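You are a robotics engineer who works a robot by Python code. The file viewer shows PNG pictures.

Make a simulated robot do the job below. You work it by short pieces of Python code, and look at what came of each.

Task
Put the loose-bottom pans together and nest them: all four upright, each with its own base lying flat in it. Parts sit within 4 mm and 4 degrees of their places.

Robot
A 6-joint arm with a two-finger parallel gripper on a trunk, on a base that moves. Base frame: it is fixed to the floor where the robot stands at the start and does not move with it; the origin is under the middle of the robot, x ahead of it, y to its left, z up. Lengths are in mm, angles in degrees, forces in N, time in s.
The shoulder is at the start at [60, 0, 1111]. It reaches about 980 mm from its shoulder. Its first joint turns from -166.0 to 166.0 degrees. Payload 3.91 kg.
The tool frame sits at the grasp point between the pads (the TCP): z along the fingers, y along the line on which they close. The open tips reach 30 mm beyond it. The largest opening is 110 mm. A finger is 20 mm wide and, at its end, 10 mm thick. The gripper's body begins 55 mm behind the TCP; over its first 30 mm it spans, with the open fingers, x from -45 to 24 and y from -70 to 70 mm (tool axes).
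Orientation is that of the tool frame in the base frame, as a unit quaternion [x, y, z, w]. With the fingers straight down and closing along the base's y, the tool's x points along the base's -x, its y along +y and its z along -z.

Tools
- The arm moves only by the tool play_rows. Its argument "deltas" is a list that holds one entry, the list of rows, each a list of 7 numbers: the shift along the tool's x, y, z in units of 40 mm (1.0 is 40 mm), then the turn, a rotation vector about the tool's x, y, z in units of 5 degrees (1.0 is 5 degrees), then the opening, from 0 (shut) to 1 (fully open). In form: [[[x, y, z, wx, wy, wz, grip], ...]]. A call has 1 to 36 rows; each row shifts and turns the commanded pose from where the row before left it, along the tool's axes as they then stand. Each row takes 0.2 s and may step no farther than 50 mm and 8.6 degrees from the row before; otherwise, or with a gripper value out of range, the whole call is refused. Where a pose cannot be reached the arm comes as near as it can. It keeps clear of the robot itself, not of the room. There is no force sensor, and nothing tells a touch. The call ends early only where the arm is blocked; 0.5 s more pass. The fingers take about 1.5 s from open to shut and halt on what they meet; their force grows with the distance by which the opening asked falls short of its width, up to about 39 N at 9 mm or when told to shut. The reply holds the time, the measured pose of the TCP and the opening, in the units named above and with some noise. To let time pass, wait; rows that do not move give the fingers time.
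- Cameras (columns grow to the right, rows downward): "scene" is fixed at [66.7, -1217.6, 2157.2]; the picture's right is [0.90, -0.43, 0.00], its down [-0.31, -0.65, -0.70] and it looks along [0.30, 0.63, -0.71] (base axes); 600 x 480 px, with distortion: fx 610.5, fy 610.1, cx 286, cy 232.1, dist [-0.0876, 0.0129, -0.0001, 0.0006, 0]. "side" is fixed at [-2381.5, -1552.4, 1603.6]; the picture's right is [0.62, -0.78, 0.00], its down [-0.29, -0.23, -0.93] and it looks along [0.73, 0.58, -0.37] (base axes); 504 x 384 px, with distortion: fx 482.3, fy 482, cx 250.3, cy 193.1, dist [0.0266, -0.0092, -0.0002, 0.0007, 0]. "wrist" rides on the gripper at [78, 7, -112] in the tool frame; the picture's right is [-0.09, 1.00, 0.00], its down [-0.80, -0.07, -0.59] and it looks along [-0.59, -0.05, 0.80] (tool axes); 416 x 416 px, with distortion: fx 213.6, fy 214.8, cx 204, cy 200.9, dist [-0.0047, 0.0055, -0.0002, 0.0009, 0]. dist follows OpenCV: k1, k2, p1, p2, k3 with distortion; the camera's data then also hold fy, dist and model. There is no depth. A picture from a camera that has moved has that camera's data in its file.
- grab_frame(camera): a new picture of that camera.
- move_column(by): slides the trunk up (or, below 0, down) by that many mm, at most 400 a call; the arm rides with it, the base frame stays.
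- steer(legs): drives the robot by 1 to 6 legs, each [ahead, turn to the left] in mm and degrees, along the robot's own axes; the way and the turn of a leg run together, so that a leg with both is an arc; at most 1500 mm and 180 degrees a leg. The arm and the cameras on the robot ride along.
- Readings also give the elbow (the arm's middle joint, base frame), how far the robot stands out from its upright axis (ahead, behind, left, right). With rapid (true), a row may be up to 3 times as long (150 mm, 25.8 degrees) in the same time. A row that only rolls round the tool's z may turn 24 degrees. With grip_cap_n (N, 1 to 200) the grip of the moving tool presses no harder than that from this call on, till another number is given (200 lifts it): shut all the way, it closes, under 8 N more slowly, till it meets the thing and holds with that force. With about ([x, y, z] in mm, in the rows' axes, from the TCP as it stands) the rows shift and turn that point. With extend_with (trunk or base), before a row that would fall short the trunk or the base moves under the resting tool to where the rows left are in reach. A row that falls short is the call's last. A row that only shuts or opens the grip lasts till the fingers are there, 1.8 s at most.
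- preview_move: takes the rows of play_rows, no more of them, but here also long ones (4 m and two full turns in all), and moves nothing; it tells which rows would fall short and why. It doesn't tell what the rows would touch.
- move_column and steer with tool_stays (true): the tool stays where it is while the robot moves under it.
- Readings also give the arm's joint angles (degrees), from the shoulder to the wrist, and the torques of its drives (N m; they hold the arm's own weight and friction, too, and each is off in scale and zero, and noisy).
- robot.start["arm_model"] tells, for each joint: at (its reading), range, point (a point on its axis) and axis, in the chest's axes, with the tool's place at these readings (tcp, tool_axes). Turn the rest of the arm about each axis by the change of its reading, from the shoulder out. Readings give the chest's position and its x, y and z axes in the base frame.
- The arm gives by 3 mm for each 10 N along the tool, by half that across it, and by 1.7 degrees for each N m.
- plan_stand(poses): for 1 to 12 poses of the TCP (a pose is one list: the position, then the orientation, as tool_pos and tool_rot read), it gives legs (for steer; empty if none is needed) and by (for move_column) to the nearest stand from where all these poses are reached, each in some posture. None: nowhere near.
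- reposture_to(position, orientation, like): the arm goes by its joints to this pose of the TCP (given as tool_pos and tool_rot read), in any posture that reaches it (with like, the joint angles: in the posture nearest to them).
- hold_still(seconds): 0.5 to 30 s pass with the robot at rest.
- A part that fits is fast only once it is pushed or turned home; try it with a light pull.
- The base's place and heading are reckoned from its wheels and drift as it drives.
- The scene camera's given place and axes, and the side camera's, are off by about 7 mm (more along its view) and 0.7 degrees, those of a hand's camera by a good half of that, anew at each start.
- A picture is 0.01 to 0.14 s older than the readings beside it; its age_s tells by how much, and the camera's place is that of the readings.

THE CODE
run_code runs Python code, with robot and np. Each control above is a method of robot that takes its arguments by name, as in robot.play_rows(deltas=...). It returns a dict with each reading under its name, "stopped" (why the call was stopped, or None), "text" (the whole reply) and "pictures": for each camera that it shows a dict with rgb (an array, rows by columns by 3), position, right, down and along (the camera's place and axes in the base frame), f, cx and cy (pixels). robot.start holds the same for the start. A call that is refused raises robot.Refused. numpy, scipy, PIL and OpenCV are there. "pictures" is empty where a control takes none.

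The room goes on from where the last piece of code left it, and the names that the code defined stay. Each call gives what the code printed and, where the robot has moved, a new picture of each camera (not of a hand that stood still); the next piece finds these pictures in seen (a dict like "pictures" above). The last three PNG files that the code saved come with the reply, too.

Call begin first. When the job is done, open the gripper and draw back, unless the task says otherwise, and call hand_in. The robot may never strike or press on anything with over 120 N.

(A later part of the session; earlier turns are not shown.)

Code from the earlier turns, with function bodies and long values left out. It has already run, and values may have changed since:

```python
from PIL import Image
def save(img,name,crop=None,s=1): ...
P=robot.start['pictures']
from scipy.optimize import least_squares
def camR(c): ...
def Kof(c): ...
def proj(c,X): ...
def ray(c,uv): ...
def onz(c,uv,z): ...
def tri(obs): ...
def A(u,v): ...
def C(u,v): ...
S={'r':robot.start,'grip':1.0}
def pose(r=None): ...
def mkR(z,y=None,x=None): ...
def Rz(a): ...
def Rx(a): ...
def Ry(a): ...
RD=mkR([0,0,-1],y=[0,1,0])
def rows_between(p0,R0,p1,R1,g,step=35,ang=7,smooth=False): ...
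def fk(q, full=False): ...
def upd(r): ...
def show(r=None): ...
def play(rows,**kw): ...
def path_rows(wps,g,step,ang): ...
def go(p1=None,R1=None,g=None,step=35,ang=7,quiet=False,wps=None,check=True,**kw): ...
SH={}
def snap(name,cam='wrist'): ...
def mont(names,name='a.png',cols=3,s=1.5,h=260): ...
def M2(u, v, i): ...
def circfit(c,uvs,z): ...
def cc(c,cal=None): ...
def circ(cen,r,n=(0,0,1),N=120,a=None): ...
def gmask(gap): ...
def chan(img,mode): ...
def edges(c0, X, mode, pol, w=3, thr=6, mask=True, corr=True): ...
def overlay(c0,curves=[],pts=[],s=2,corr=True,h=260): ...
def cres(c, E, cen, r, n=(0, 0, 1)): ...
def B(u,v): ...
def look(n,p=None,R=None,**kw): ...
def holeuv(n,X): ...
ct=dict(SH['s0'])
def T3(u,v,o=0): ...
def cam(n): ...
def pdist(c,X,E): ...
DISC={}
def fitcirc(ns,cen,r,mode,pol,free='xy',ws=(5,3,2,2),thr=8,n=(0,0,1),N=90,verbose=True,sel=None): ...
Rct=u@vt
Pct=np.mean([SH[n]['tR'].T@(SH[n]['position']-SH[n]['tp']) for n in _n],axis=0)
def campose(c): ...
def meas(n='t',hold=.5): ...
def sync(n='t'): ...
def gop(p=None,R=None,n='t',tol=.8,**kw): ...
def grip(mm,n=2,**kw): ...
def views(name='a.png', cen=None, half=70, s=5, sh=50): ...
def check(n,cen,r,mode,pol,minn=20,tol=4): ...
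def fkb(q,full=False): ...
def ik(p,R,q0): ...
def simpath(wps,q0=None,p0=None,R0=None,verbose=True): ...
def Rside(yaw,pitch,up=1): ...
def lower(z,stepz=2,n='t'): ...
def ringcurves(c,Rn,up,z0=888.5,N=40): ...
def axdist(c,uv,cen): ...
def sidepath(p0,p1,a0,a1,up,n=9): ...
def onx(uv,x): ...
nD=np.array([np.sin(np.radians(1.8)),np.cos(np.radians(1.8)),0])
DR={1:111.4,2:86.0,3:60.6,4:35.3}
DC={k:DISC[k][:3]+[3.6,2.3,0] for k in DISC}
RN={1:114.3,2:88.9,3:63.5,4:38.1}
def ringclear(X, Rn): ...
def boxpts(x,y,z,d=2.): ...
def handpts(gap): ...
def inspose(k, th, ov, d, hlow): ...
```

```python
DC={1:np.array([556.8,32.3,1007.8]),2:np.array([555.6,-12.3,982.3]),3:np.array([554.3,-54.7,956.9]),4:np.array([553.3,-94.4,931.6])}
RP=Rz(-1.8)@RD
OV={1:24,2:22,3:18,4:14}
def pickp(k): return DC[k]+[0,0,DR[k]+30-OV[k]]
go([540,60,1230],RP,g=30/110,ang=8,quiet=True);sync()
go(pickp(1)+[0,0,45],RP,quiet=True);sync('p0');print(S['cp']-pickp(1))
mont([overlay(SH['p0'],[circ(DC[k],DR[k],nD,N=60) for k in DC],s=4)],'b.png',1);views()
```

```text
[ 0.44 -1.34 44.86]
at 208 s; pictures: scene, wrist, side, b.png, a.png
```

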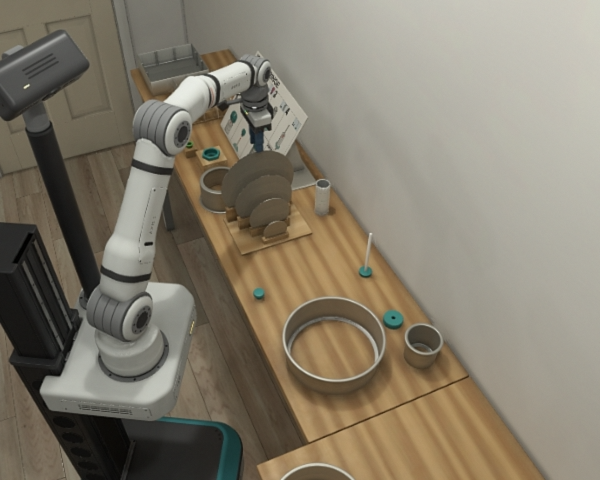

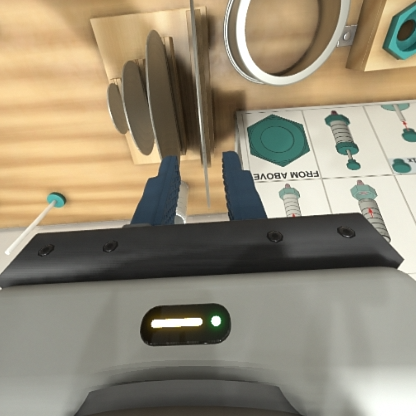

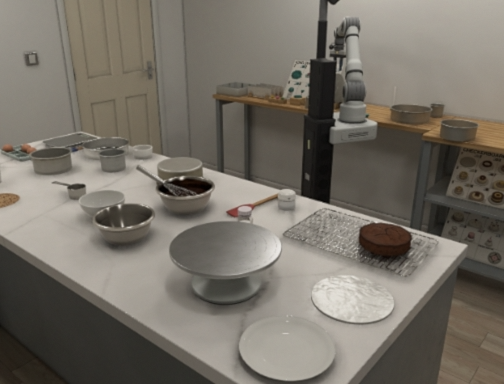

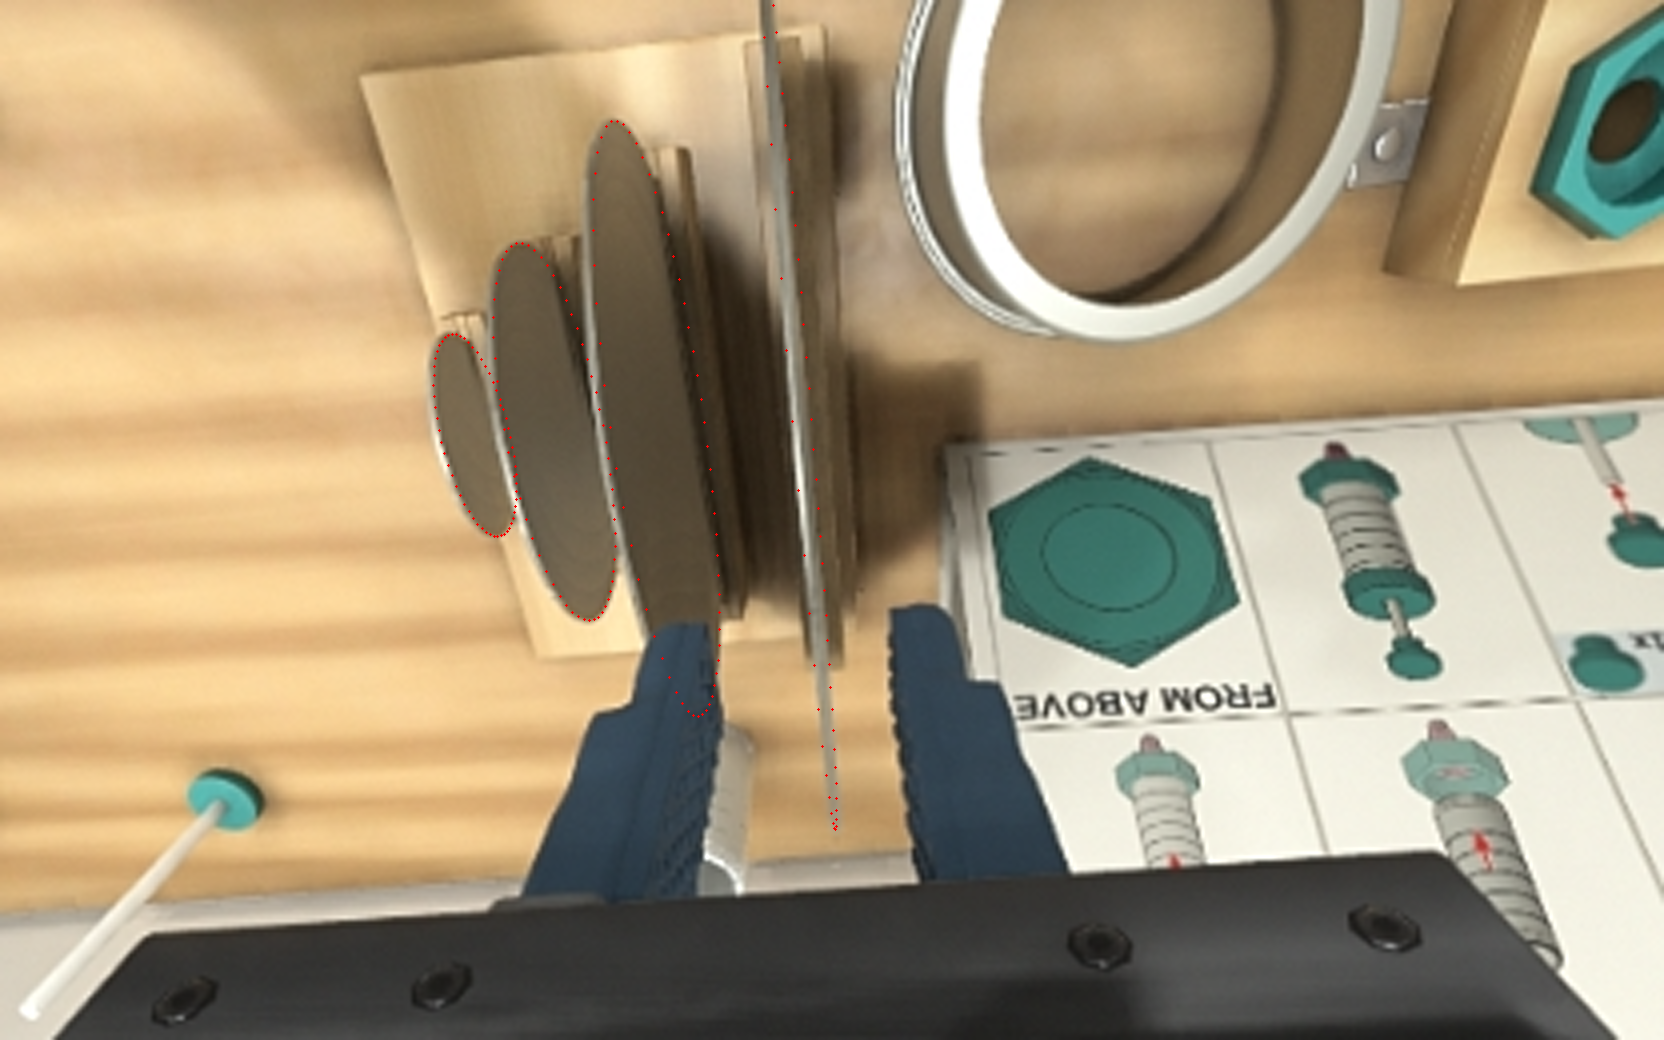

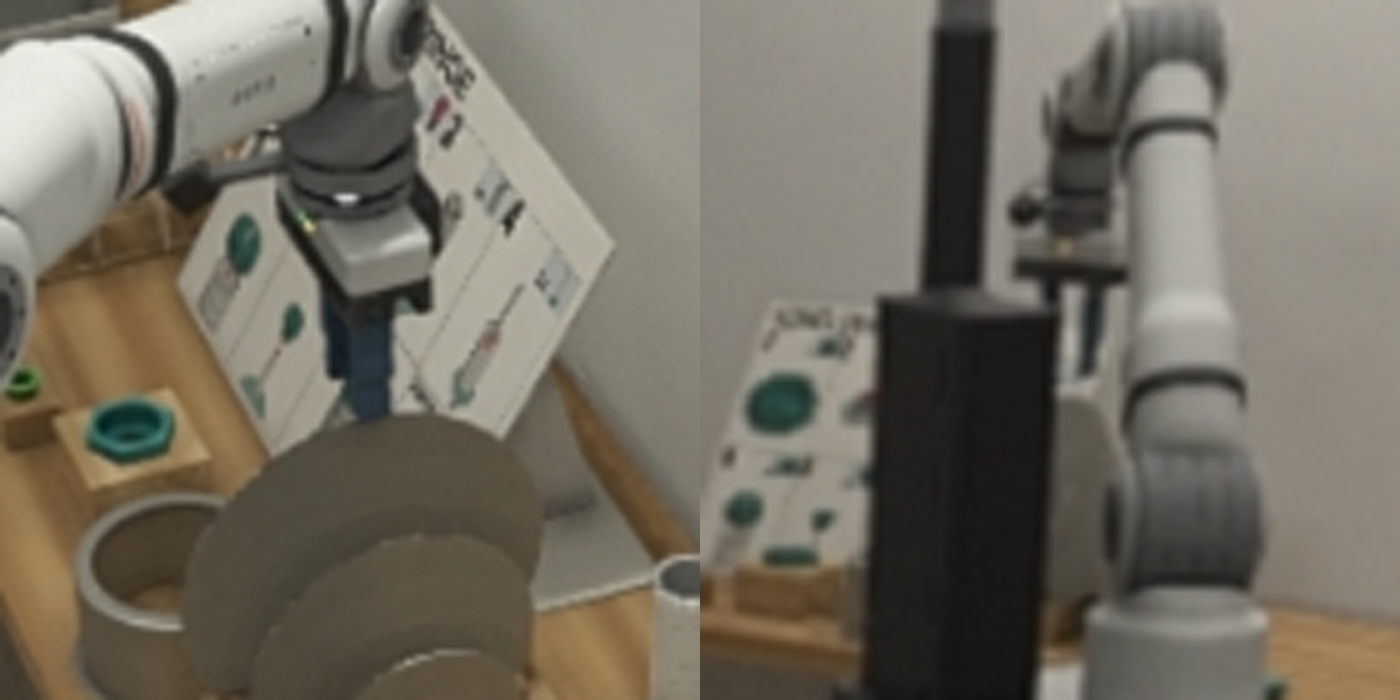

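```python
go(pickp(1)+[0,.4,0],RP,step=12,quiet=True);sync('p1');print(S['cp']-pickp(1))
grip(0);sync('p2');print(S['cp']-pickp(1))
HD=S['cR'].T@(DC[1]-S['cp']);print('disc in tool',HD)
go(S['cp']+[0,0,15],RP,step=5,quiet=True);sync('p3');print(S['r']['joint torques'])
go(S['cp']+[0,0,60],RP,step=12,quiet=True);sync('p4');print(S['r']['joint torques'])
def heldcurve(c,k,HD):
    p,R=campose(c);return circ(p+R@HD,DR[k],R[:,1],N=60)
mont([overlay(SH[n],[heldcurve(SH[n],1,HD*[1,0,1])]) for n in['p1','p2','p3','p4']],'b.png',2);views(cen=S['cp']-[0,0,110])
```

```text
[0.83 2.21 0.44]
gap 1.4 pos [557.5, 34.1, 1125.1] tq [-1.33, -22.71, -0.22, -9.8, 0.27, -0.29, 0.08]
[0.7  2.72 0.32]
disc in tool [  0.41  -1.27 117.75]
[-1.09, -24.74, -0.33, -11.17, 0.65, -0.67, 0.22]
[-0.2, -23.92, -0.28, -10.2, -0.05, -0.06, 0.06]
at 215 s; pictures: scene, wrist, side, b.png, a.png
```

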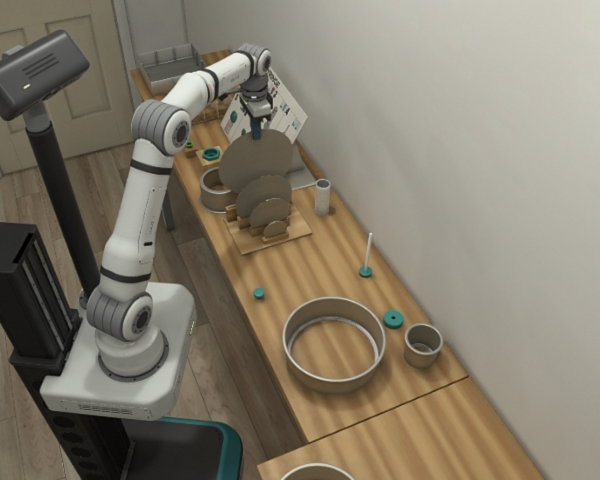

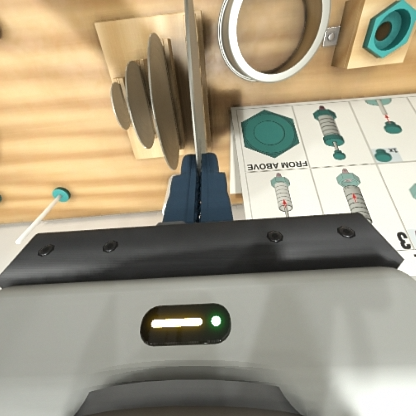

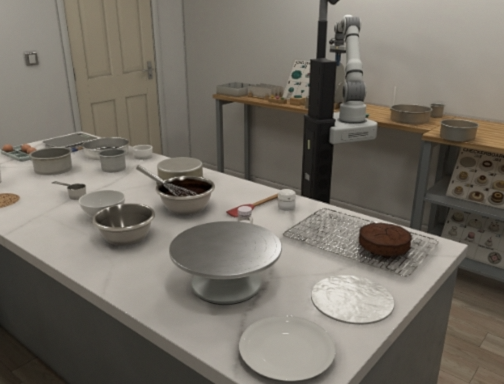

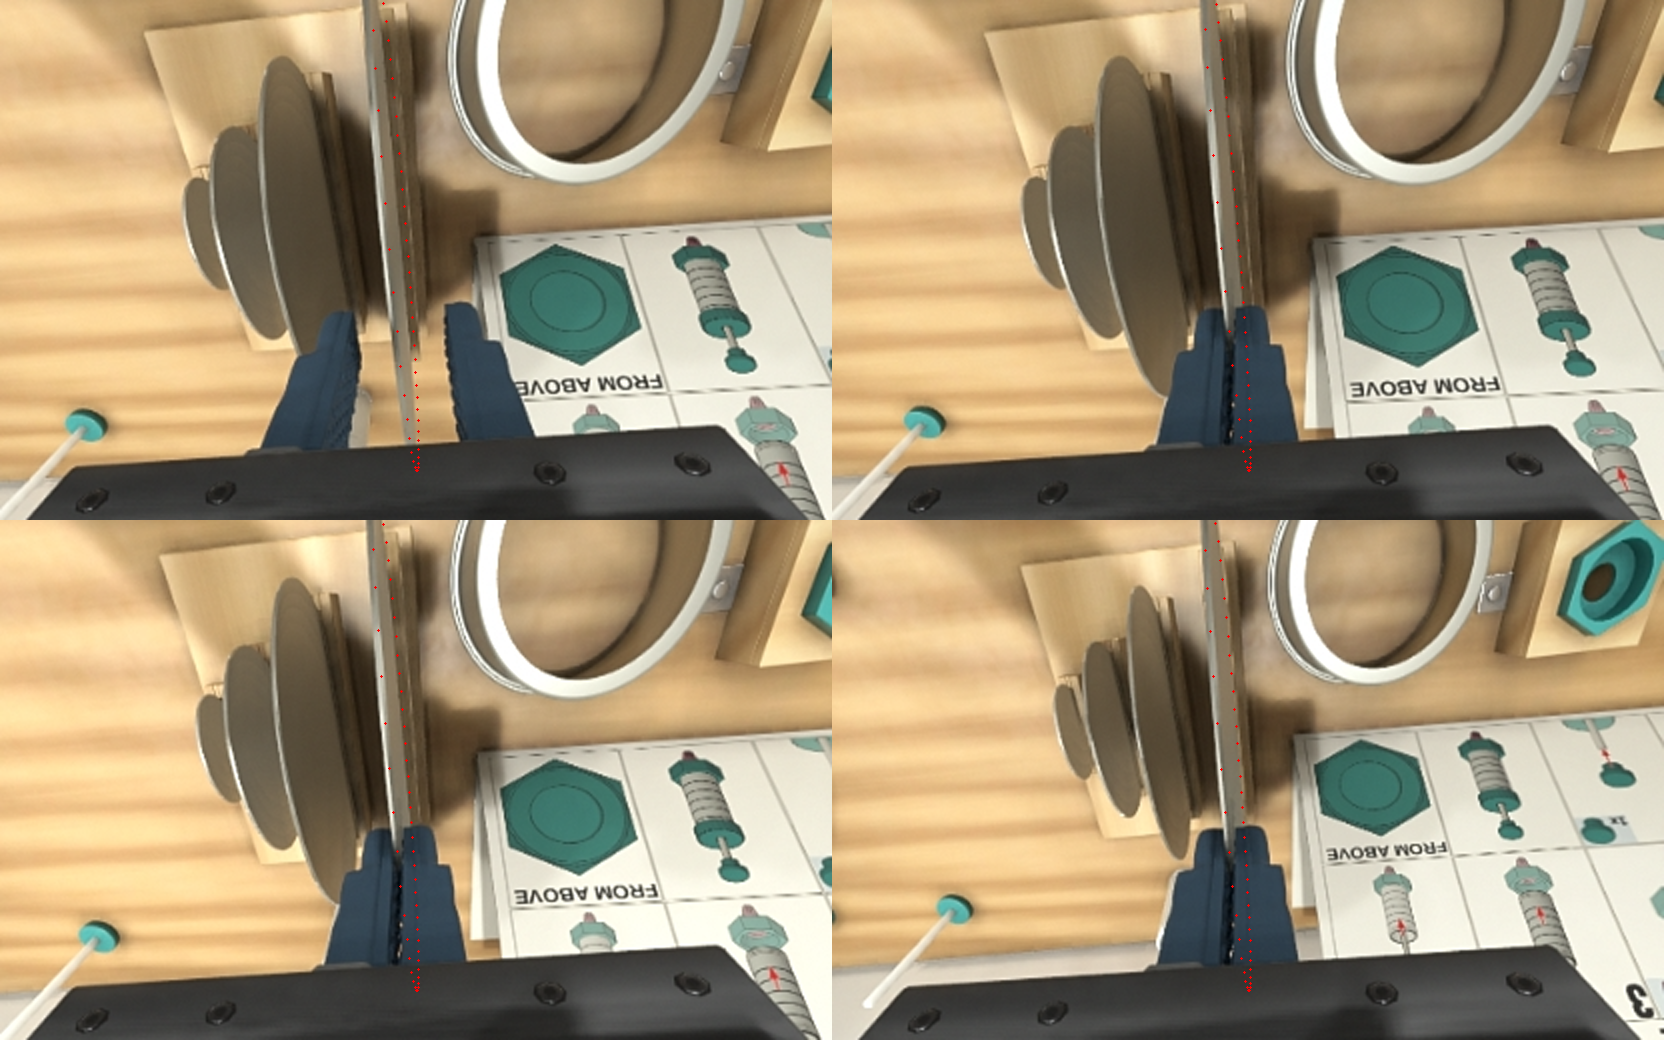

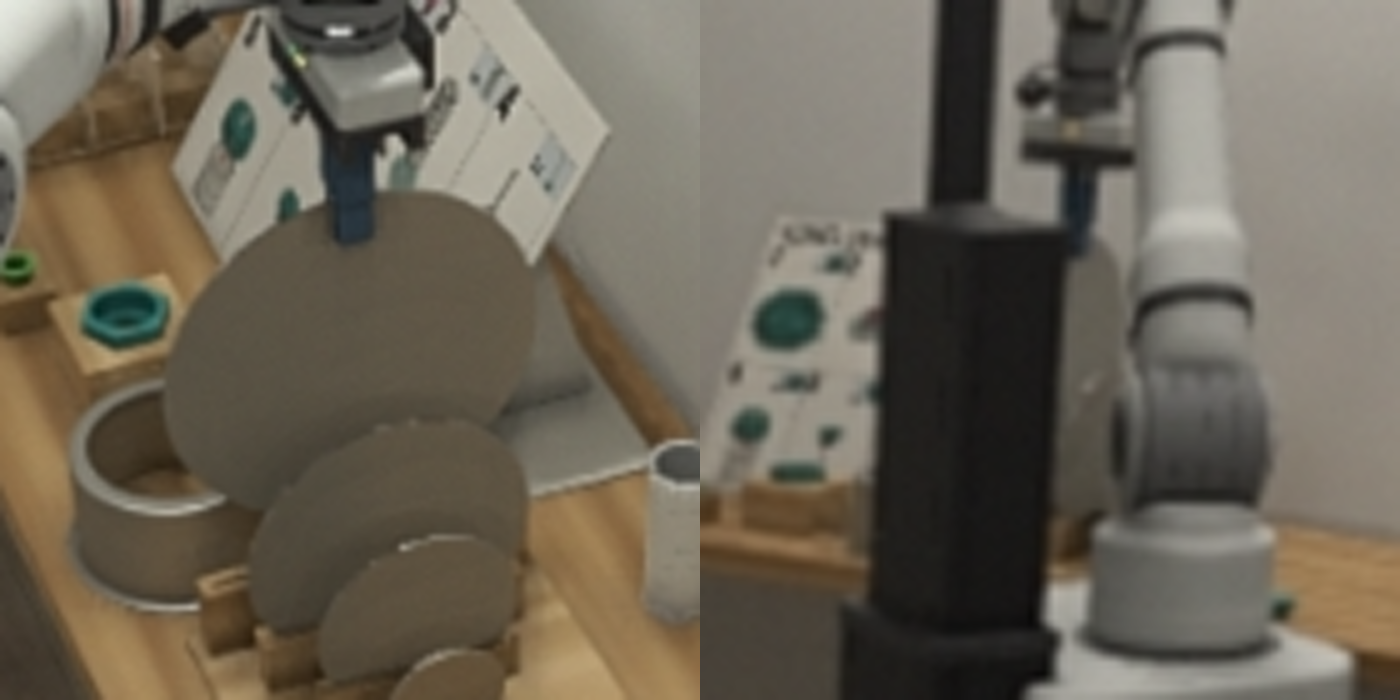

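```python
def insworld(k,cen,yaw,th,d,hlow,HD,lat=0,z0=888.3):
    R=Rside(yaw,th,-1);e=Rz(yaw)@np.array([1.,0,0])
    C_=np.r_[cen,z0]+e*d+R[:,0]*lat+[0,0,hlow+DR[k]*np.sin(np.radians(th))+.8*np.cos(np.radians(th))]
    return C_-R@(HD*[1,0,1]),R
R1c=np.array([520.1,-505.2])
pA,RA=insworld(1,R1c,-90,25,0,90,HD);print(pA)
simpath([([556,33,1325],RP),([520,-200,1325],RD),(pA+[0,0,60],RA),(pA-[0,0,90],RA),(pA-[0,0,70],Rside(-90,70,-1))])
go([556,33,1325],RP,step=25,quiet=True)
go([520,-200,1325],RD,step=25,quiet=True)
go(pA+[0,0,60],RA,step=25,ang=6,quiet=True);sync()
go(pA,RA,step=15,quiet=True);sync('i0');print(S['cp']-pA,S['r']['joint torques'],S['r']['finger_gap'])
fitcirc(['i0'],[*R1c,962],121.2,'b',-1,'xy')
mont([overlay(SH['i0'],[heldcurve(SH['i0'],1,HD*[1,0,1])]+ringcurves(R1c,114.3,True),s=4)],'b.png',1);views(cen=np.r_[R1c,1000],half=90)
```

```text
[ 520.51 -398.49 1075.87]
[ 556.   33. 1325.] q [-68.  32.  48.  -0. 100.  40.] e 0.0 min [-68.  30.  48.  -0.  88.  40.] max [-68.  32.  62.   0. 100.  40.] wrist [ 556.   33. 1530.]
[ 520. -200. 1325.] q [-48.   8.  84.  -0.  88.  17.] e 0.0 min [-63.   8.  65.  -0.  88.  17.] max [-48.  22.  84.  -0.  94.  33.] wrist [ 520. -200. 1530.]
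[ 521. -398. 1136.] q [-46.  21. 116. -62.  82.  49.] e 0.0 min [-49.   8.  90. -62.  80.  19.] max [-46.  21. 116. -12.  86.  49.] wrist [ 520. -213. 1222.]
[ 521. -398.  986.] q [-46.  39. 118. -66.  73.  67.] e 0.0 min [-46.  29. 118. -66.  73.  58.] max [-46.  39. 118. -63.  77.  67.] wrist [ 520. -213. 1072.]
[ 521. -398. 1006.] q [-32.  22. 120. -30.  42.  25.] e 0.0 min [-43.  22. 120. -59.  42.  25.] max [-32.  32. 121. -30.  61.  58.] wrist [ 520. -328. 1198.]
[ 0.54 -0.09  0.25] [-0.34, -19.69, -0.32, -6.57, -0.99, 1.38, -0.02] 1.4
['i0'] [ 517.29 -509.57  962.    121.2 ] n 27 med 0.59
at 224 s; pictures: scene, wrist, side, b.png, a.png
```

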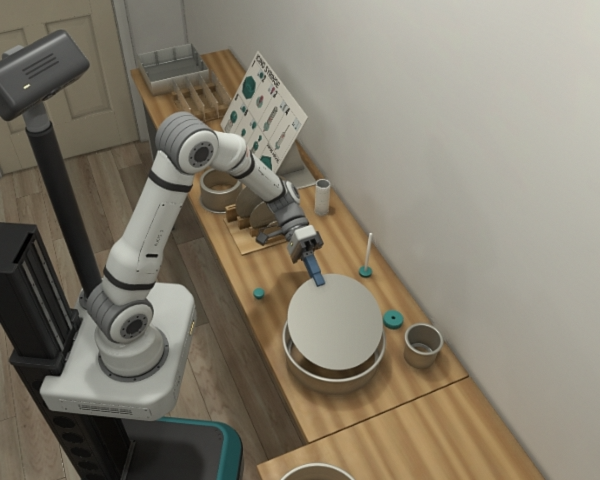

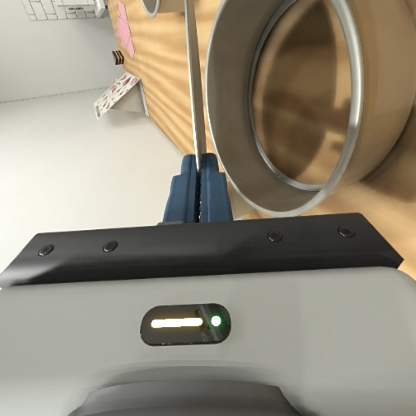

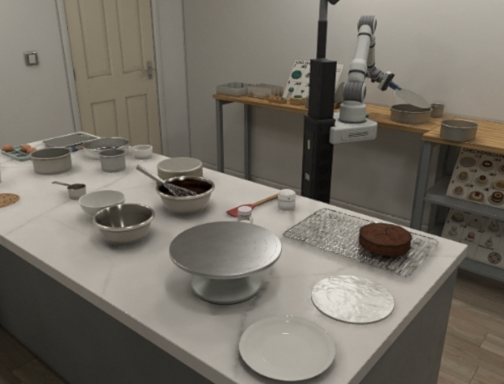

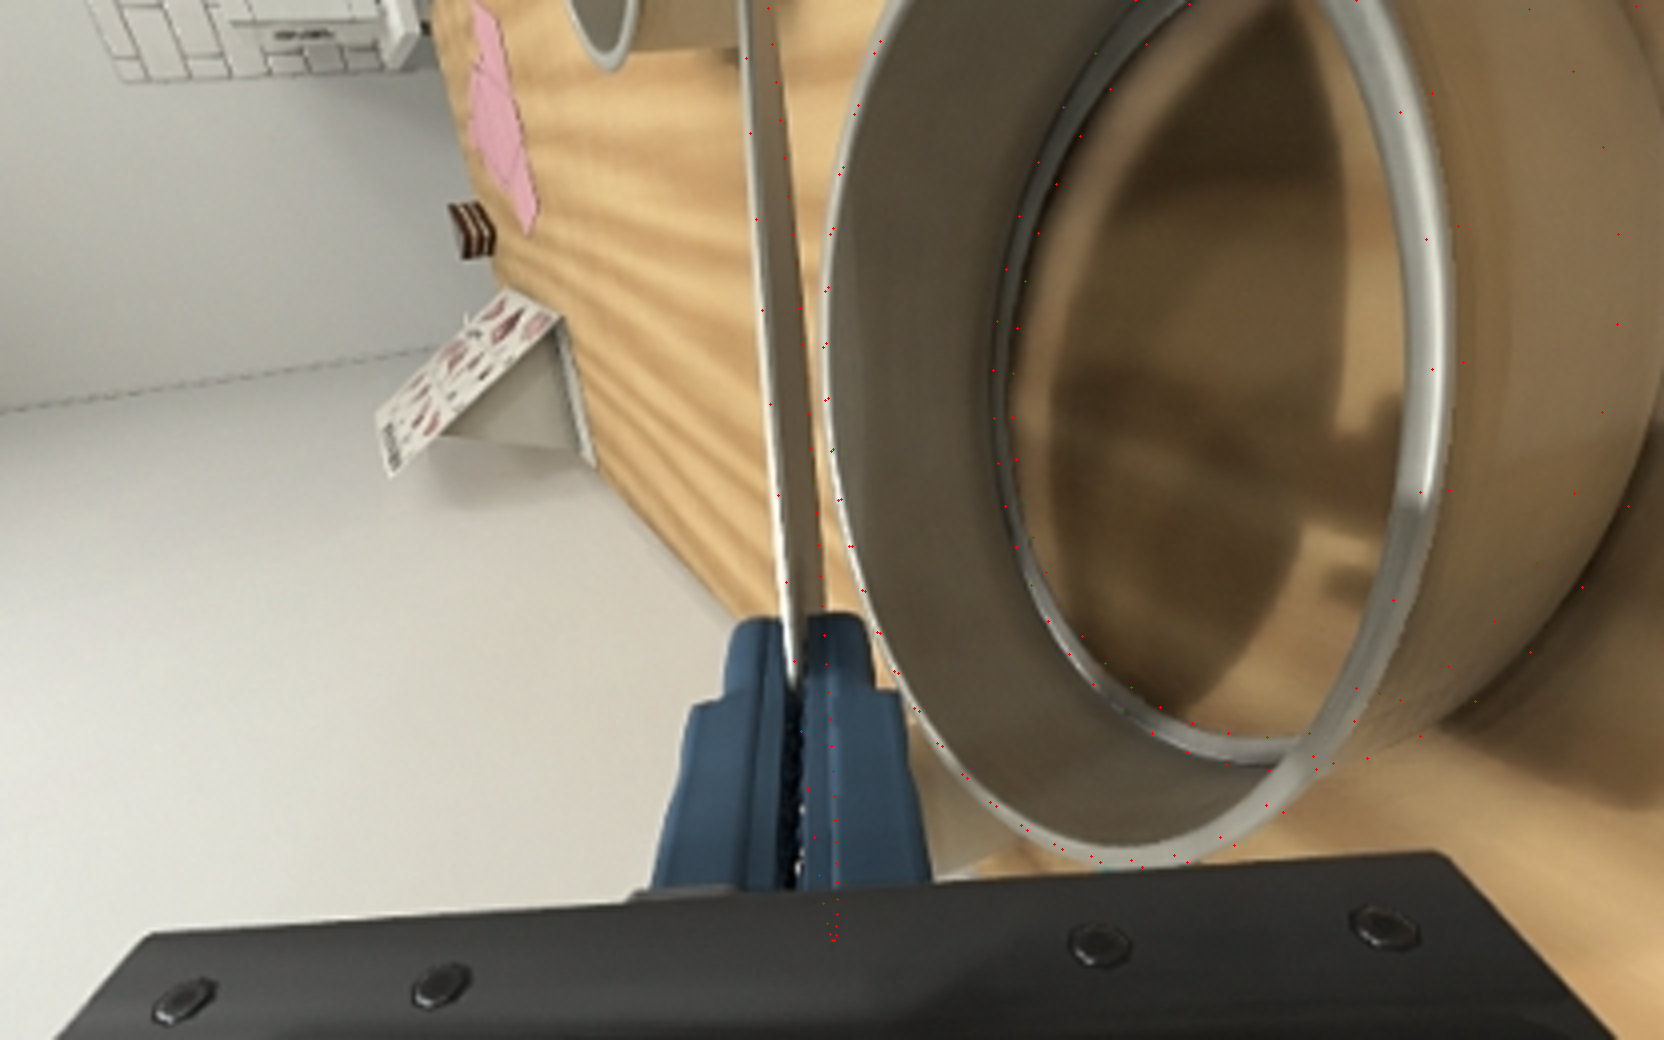

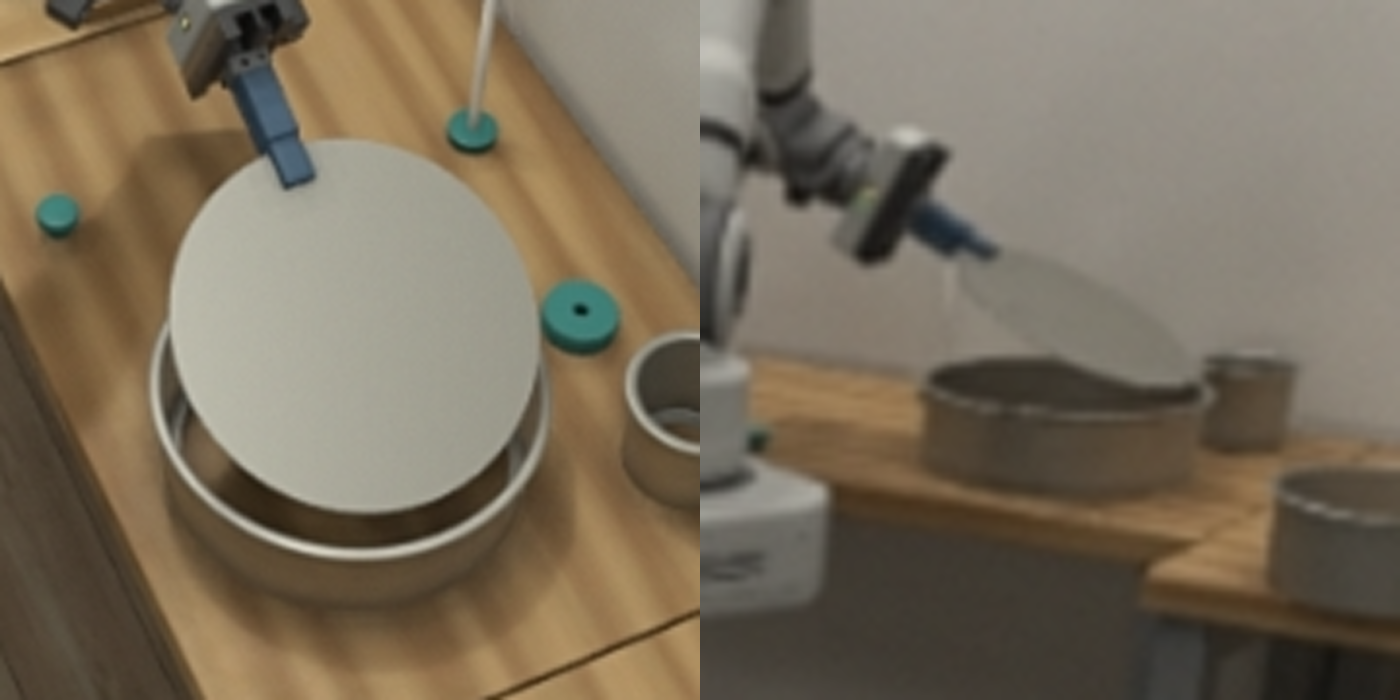

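```python
def newf(X):
    X=np.array(X,float);return X+np.array([2.7+.0045*X[1],2.1,0])
sc0=dict(P['scene']);sc0['gap']=0
SCAL=np.zeros(6)
cir=[([519.3,-507,962],121.25,'b',-1),([519.2,-507.1,962],115.8,'b',1),([577.3,-242.1,964],77.7,'b',1),([577.3,-242.1,963],87.7,'b',-1),([709.4,-602.9,962],45.1,'b',-1),([709.4,-602.9,962],39.3,'b',1)]
spts=[(newf([706.3,-484.3,903]),A(893,750)),(newf([427.6,-266.3,906]),A(355,651)),(newf([441.2,-110.3,892]),A(288,497)),(newf([554.1,29.6,1119.5]),None)]
spts=spts[:3]
s=least_squares(lambda x:np.r_[x[:3]/7,x[3:]/.7,np.concatenate([(proj(cc(sc0,x),X)[0]-uv)*1.5 for X,uv in spts])],SCAL);SCAL=s.x;print(SCAL,s.fun)
for it in range(3):
    c=cc(sc0,SCAL);ob=[(newf(cen),r,edges(c,circ(newf(cen),r,N=80),m,pol,w=2 if it==0 else 1.5,thr=10,mask=False,corr=False)) for cen,r,m,pol in cir]
    s=least_squares(lambda x:np.r_[x[:3]/7,x[3:]/.7,np.concatenate([(proj(cc(sc0,x),X)[0]-uv)*1.5 for X,uv in spts]),np.concatenate([cres(cc(sc0,x),E,cen,r) for cen,r,E in ob])],SCAL,loss='soft_l1');SCAL=s.x
print(SCAL,[np.round(np.mean(cres(cc(sc0,SCAL),E,cen,r)),2) for cen,r,E in ob],s.fun[6:12])
def scam(n='_scene'):
    c=cc(snap(n,'scene'),SCAL);return c
def sfit(c,cen,r,n,mode,pol,free='xy',thr=8):
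    x=np.r_[cen,r].astype(float);idx=[i for i,ch in enumerate('xyzr') if ch in free]
    for w in(3,2,1.5):
        E=edges(c,circ(x[:3],x[3],n,N=120),mode,pol,w=w,thr=thr,mask=False,corr=False)
        def f(v):
            y=x.copy();y[idx]=v;return cres(c,E,y[:3],y[3],n)
        s=least_squares(f,x[idx],loss='cauchy',f_scale=.4);x[idx]=s.x
    print('scene fit',x,'delta',x-np.r_[cen,r],'n',len(E),'med',np.round(np.median(abs(s.fun)),2));return x
def sover(c,curves,cen,half=70,s=7,name='a.png'):
    im=overlay(c,curves,s=s,corr=False,h=480);u,v=proj(c,cen)[0];u=int(np.clip(u,half,600-half));v=int(np.clip(v,half,480-half))
    im=im[(v-half)*s:(v+half)*s,(u-half)*s:(u+half)*s]
    if name:Image.fromarray(im).save(name)
    return im
c=scam();Cd=S['cp']+S['cR']@(HD*[1,0,1])
sfit(c,Cd,DR[1],S['cR'][:,1],'b',-1);sfit(c,Cd,DR[1],S['cR'][:,1],'b',-1,'xyr');sfit(c,[*R1c,962],121.2,(0,0,1),'b',-1)
_=sover(c,[circ(Cd,DR[1],S['cR'][:,1],N=60),circ([*R1c,962],121.2,N=60)],Cd)
```

```text
[-0.93 -1.73  2.56 -0.23  0.31  0.23] [-0.13 -0.25  0.37 -0.33  0.44  0.34 -0.22 -0.09  0.29 -0.57 -0.1   0.64]
[-4.75  2.04  0.75 -0.39  0.16  0.19] [np.float64(-0.27), np.float64(0.2), np.float64(-0.03), np.float64(-0.13), np.float64(-0.14), np.float64(0.28)] [-0.32  0.04  0.3  -0.11 -0.25  1.3 ]
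scene fit [ 519.5  -506.14 1026.62  111.4 ] delta [-0.71 -0.74  0.    0.  ] n 116 med 0.29
scene fit [ 519.79 -505.4  1026.62  112.3 ] delta [-0.42  0.    0.    0.9 ] n 117 med 0.06
scene fit [ 519.53 -505.37  962.    121.2 ] delta [-0.57 -0.17  0.    0.  ] n 74 med 0.04
at 224 s; pictures: a.png
```

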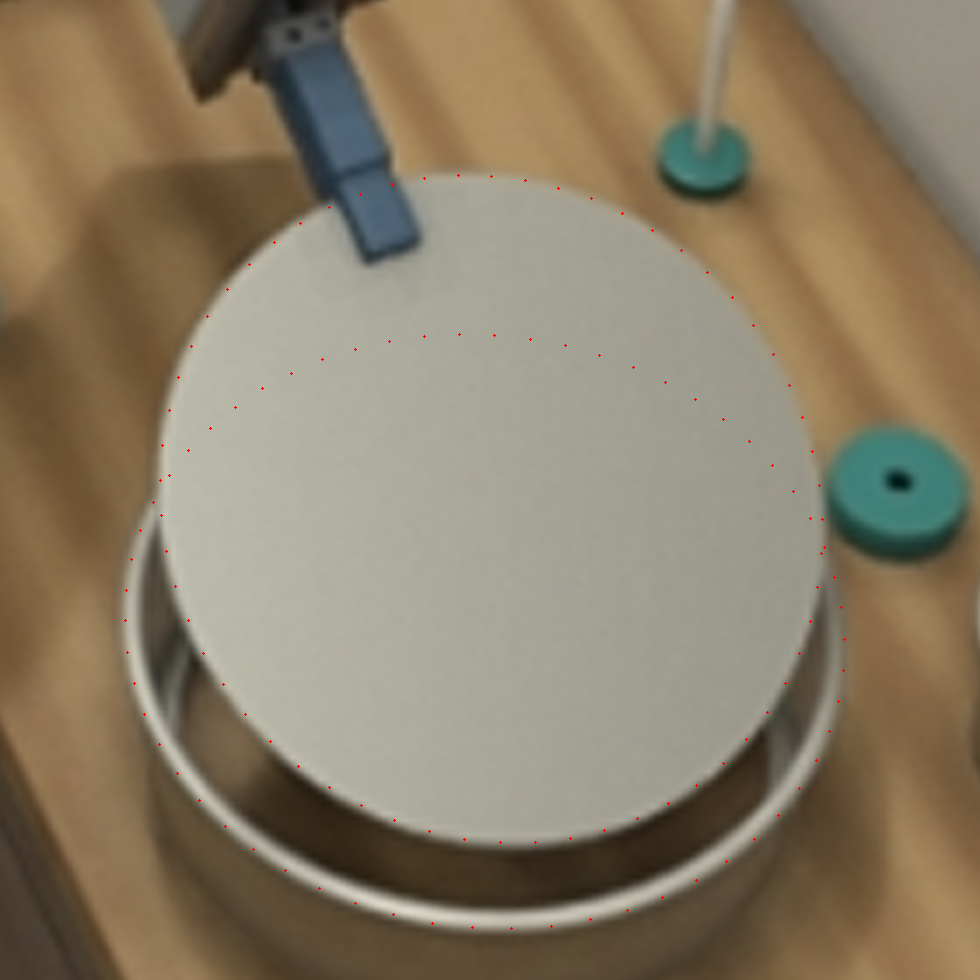

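```python
def instate(k,cen,yaw,HD,z0=888.3):
    C_=S['cp']+S['cR']@(HD*[1,0,1]);e=Rz(yaw)@np.array([1.,0,0]);l=Rz(yaw)@np.array([0,-1.,0]);th=np.degrees(np.arcsin(-S['cR'][2,2]))
    v=C_-np.r_[cen,z0];tq=S['r']['joint torques']
    print('d %.1f lat %.1f hlow %.1f th %.1f'%(v@e,v@l,v[2]-DR[k]*np.sin(np.radians(th))-.8*np.cos(np.radians(th)),th),'tq',tq[:2],tq[3:],'gap',S['r']['finger_gap'])
def ins(k,cen,yaw,th,d,h,HD,n='i1',step=6,**kw):
    p,R=insworld(k,cen,yaw,th,d,h,HD,**kw);go(p,R,step=step,quiet=True);sync(n);instate(k,cen,yaw,HD,kw.get('z0',888.3))
for d,h in((2,65),(2,45),(2,28),(3,14)): ins(1,R1c,-90,25,d,h,HD)
c=scam();Cd=S['cp']+S['cR']@(HD*[1,0,1])
sfit(c,[*R1c,962],121.2,(0,0,1),'b',-1)
_=sover(c,[circ(Cd,DR[1],S['cR'][:,1],N=60),circ([*R1c,962],121.2,N=60)],Cd)
mont([overlay(SH['i1'],[heldcurve(SH['i1'],1,HD*[1,0,1])]+ringcurves(R1c,114.3,True),s=3)],'b.png',1)
```

```text
d 0.4 lat 0.9 hlow 65.6 th 24.8 tq [-0.15, -20.28] [-6.01, -0.92, 1.46, 0.02] gap 1.4
d 3.4 lat -0.9 hlow 43.8 th 25.4 tq [-0.28, -20.82] [-5.5, -0.87, 1.46, -0.05] gap 1.4
d 2.2 lat -1.1 hlow 29.9 th 24.9 tq [-0.08, -20.96] [-5.48, -0.79, 1.51, 0.0] gap 1.4
d 3.5 lat 1.3 hlow 12.6 th 24.7 tq [-0.25, -21.52] [-5.1, -0.75, 1.56, -0.02] gap 1.4
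scene fit [ 519.75 -505.13  962.    121.2 ] delta [-0.35  0.07  0.    0.  ] n 116 med 0.16
at 230 s; pictures: scene, wrist, side, a.png, b.png
```

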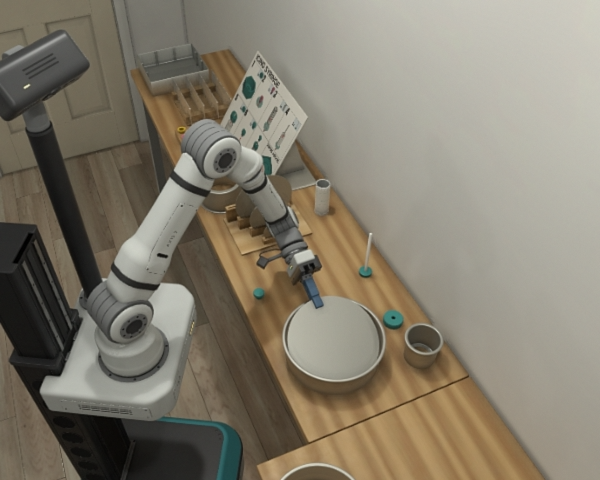

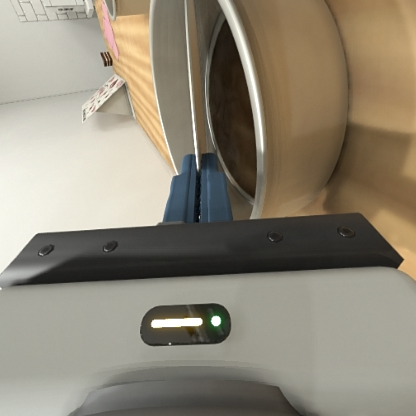

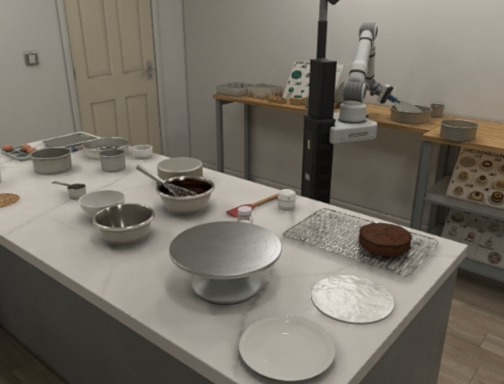

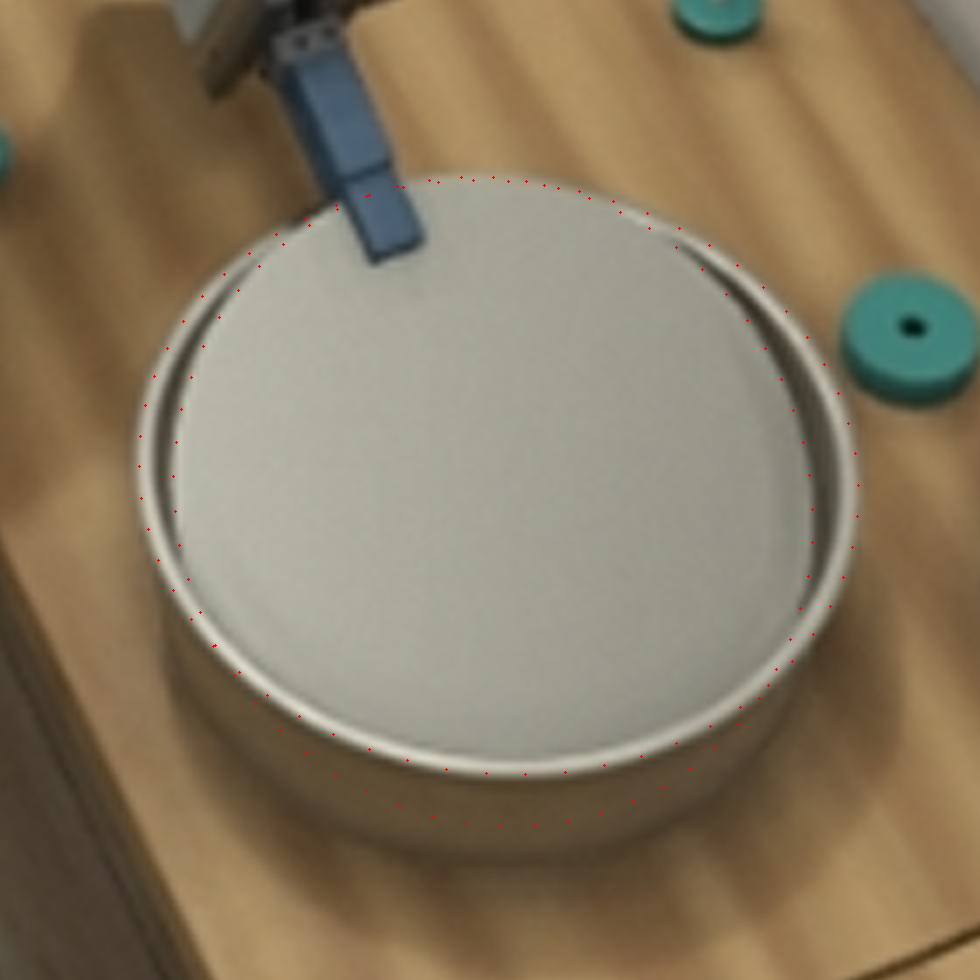

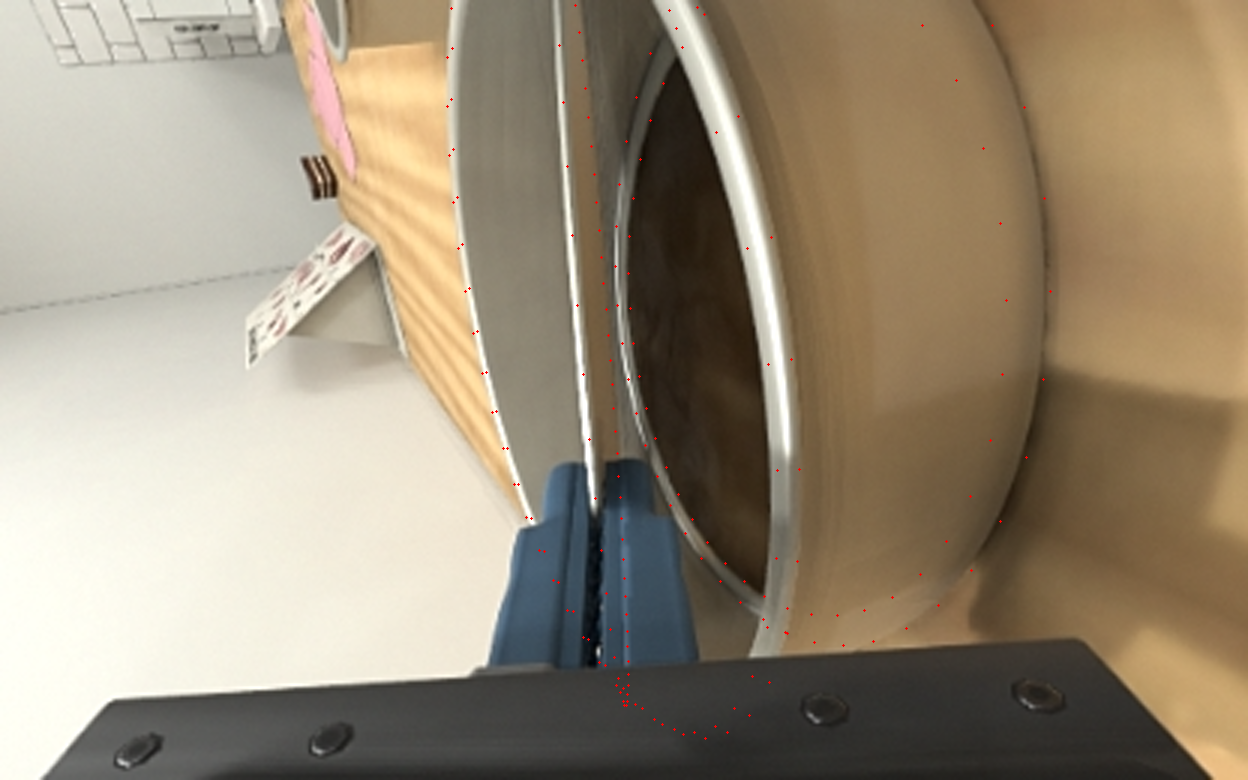

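```python
ins(1,R1c,-90,25,8,8,HD,step=3)
for i in range(4):
    go(S['cp']-[0,0,2],quiet=True);cp,cR=S['cp'].copy(),S['cR'].copy();sync('i2');instate(1,R1c,-90,HD);S['cp'],S['cR']=cp,cR
    if S['r']['joint torques'][5]<1.35:break
c=scam();sfit(c,[*R1c,962],121.2,(0,0,1),'b',-1)
mont([overlay(SH['i2'],[],s=4)],'b.png',1)
```

```text
d 6.6 lat -1.5 hlow 8.1 th 25.0 tq [-0.21, -21.66] [-4.99, -0.74, 1.52, 0.0] gap 1.4
d 6.9 lat -0.9 hlow 5.6 th 25.1 tq [-0.24, -21.37] [-4.91, -0.73, 1.54, -0.03] gap 1.4
d 8.0 lat -0.9 hlow 3.9 th 25.0 tq [-0.2, -21.55] [-4.83, -0.77, 1.53, -0.03] gap 1.4
d 7.8 lat -0.5 hlow 2.4 th 25.0 tq [-0.13, -21.01] [-4.84, -0.47, 1.19, -0.01] gap 1.4
scene fit [ 519.87 -504.98  962.    121.2 ] delta [-0.23  0.22  0.    0.  ] n 114 med 0.21
at 235 s; pictures: scene, wrist, side, b.png
```

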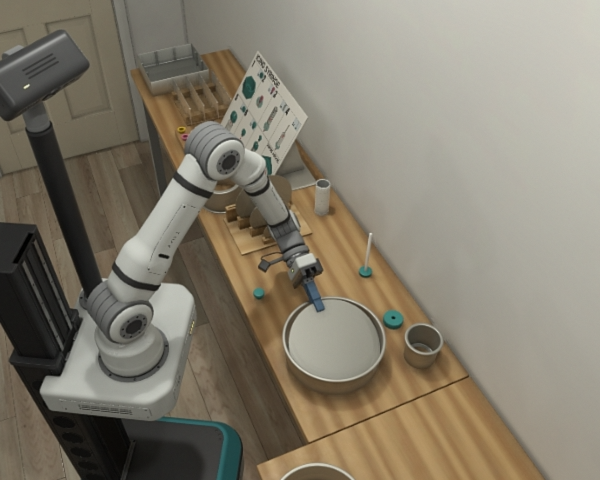

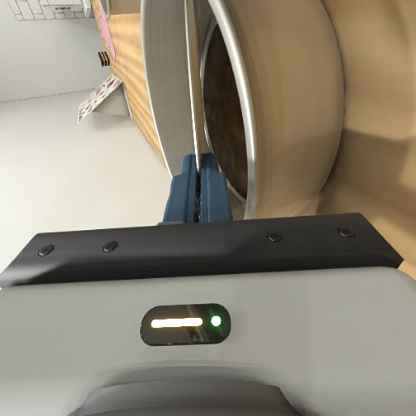

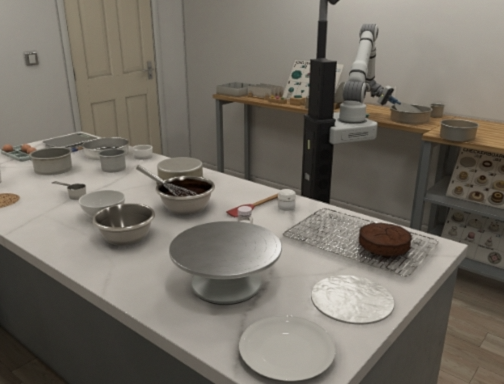

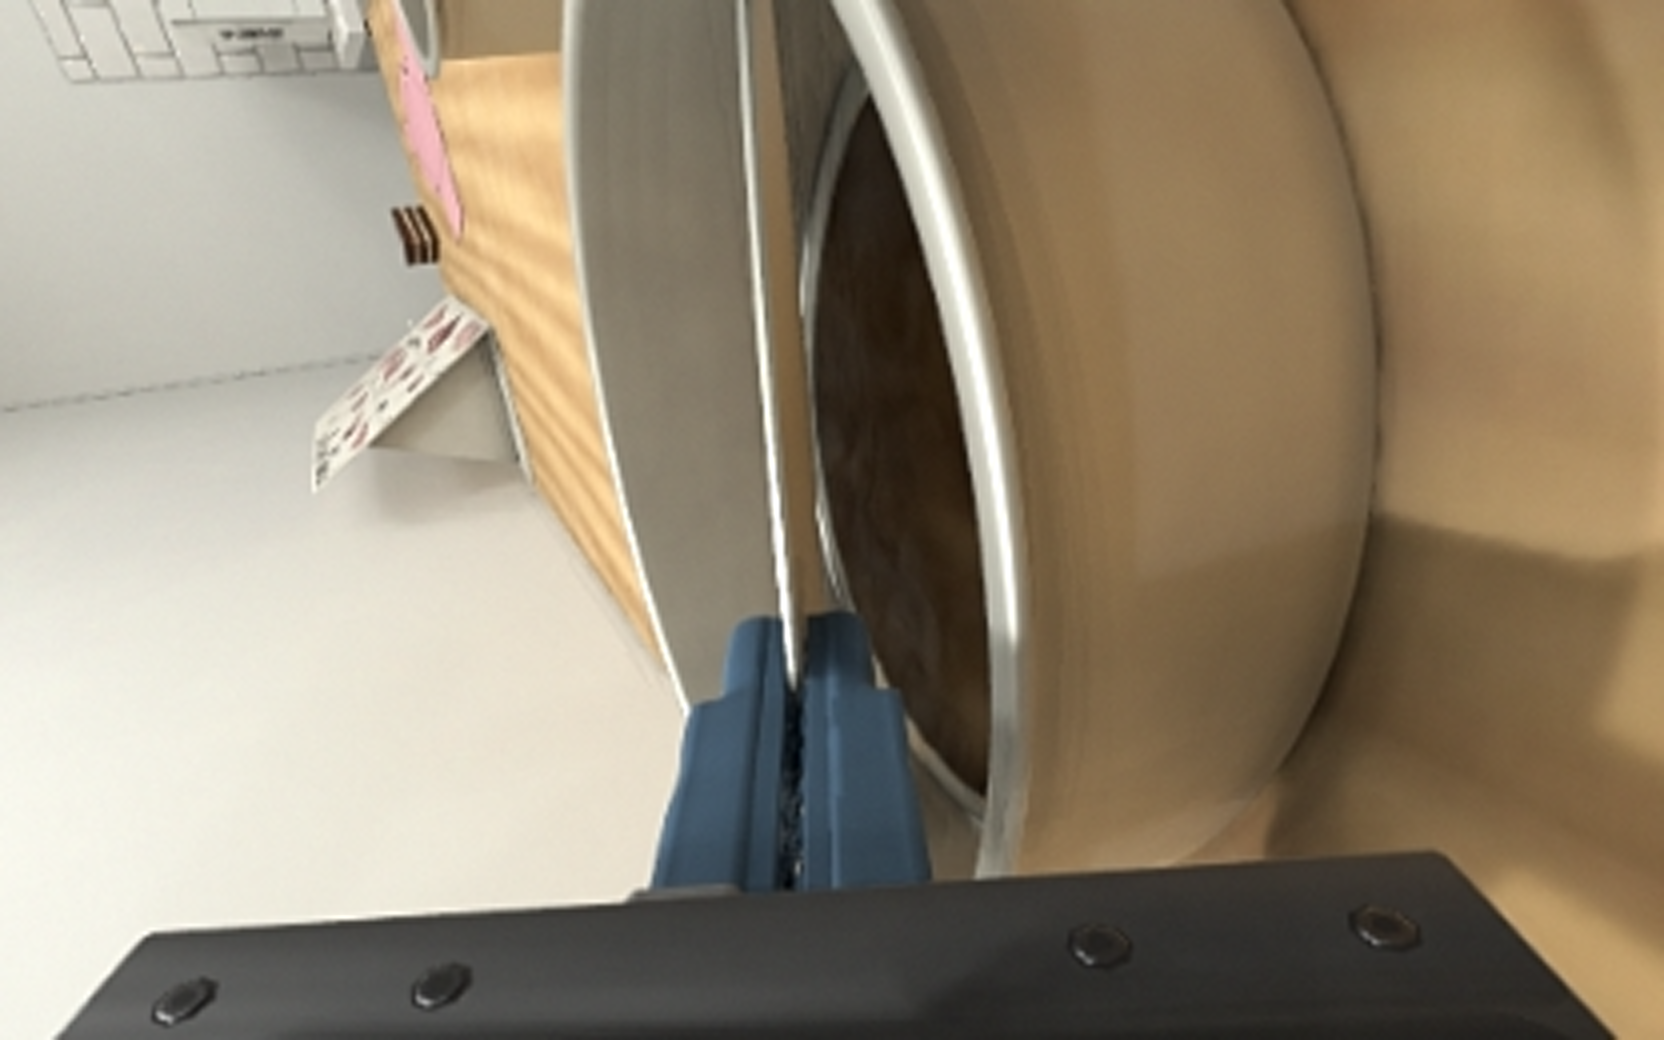

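```python
def relplan(k,cen,yaw,HD,g0,steps,z0=888.3,lift=0):
    zE=HD[2]-DR[k];E=S['cp']+S['cR']@[0,g0/2,zE];out=[]
    for th,g in steps:
        R=Rside(yaw,th,-1);p=E-R@[0,g/2,zE]+[0,0,lift];f,b=handpts(g);o=np.r_[cen,z0]
        print(th,g,p,'clr fingers %.1f body %.1f'%(ringclear(f@R.T+p-o,RN[k])[0].min(),ringclear(b@R.T+p-o,RN[k])[0].min()));out.append((p,R,g))
    return out
plan=relplan(1,R1c,-90,HD,12,[(25,12),(32,17),(40,22),(48,27),(56,32),(64,38),(70,42)])
grip(12,n=3);snap('j0')
for p,R,g in plan[1:]:
    go(p,R,g=g/110,step=4,ang=3,quiet=True)
sync('j1');print(S['cp'],plan[-1][0],S['r']['joint torques'])
c=scam();sfit(c,[*R1c,962],121.2,(0,0,1),'b',-1);_=sover(c,[],np.r_[R1c,980])
mont(['j0','j1'],'b.png',2,2)
```

```text
25 12 [ 522.06 -405.1   987.98] clr fingers 6.8 body 45.7
32 17 [ 522.06 -407.43  990.44] clr fingers 7.7 body 48.8
40 22 [ 522.06 -410.52  992.37] clr fingers 9.0 body 52.5
48 27 [ 522.06 -414.1   993.61] clr fingers 10.8 body 56.4
56 32 [ 522.06 -418.03  994.07] clr fingers 12.0 body 60.4
64 38 [ 522.06 -422.61  993.9 ] clr fingers 11.4 body 64.5
70 42 [ 522.06 -425.88  993.01] clr fingers 10.5 body 67.4
gap 12.5 pos [521.4, -406.6, 988.0] tq [-0.12, -21.57, -0.4, -4.62, -0.57, 1.12, -0.01]
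[ 521.45 -425.42  992.88] [ 522.06 -425.88  993.01] [0.27, -18.02, -0.39, -6.8, -0.58, 0.21, 0.05]
scene fit [ 519.68 -509.85  962.    121.2 ] delta [-0.42 -4.65  0.    0.  ] n 96 med 0.17
at 242 s; pictures: scene, wrist, side, a.png, b.png
```

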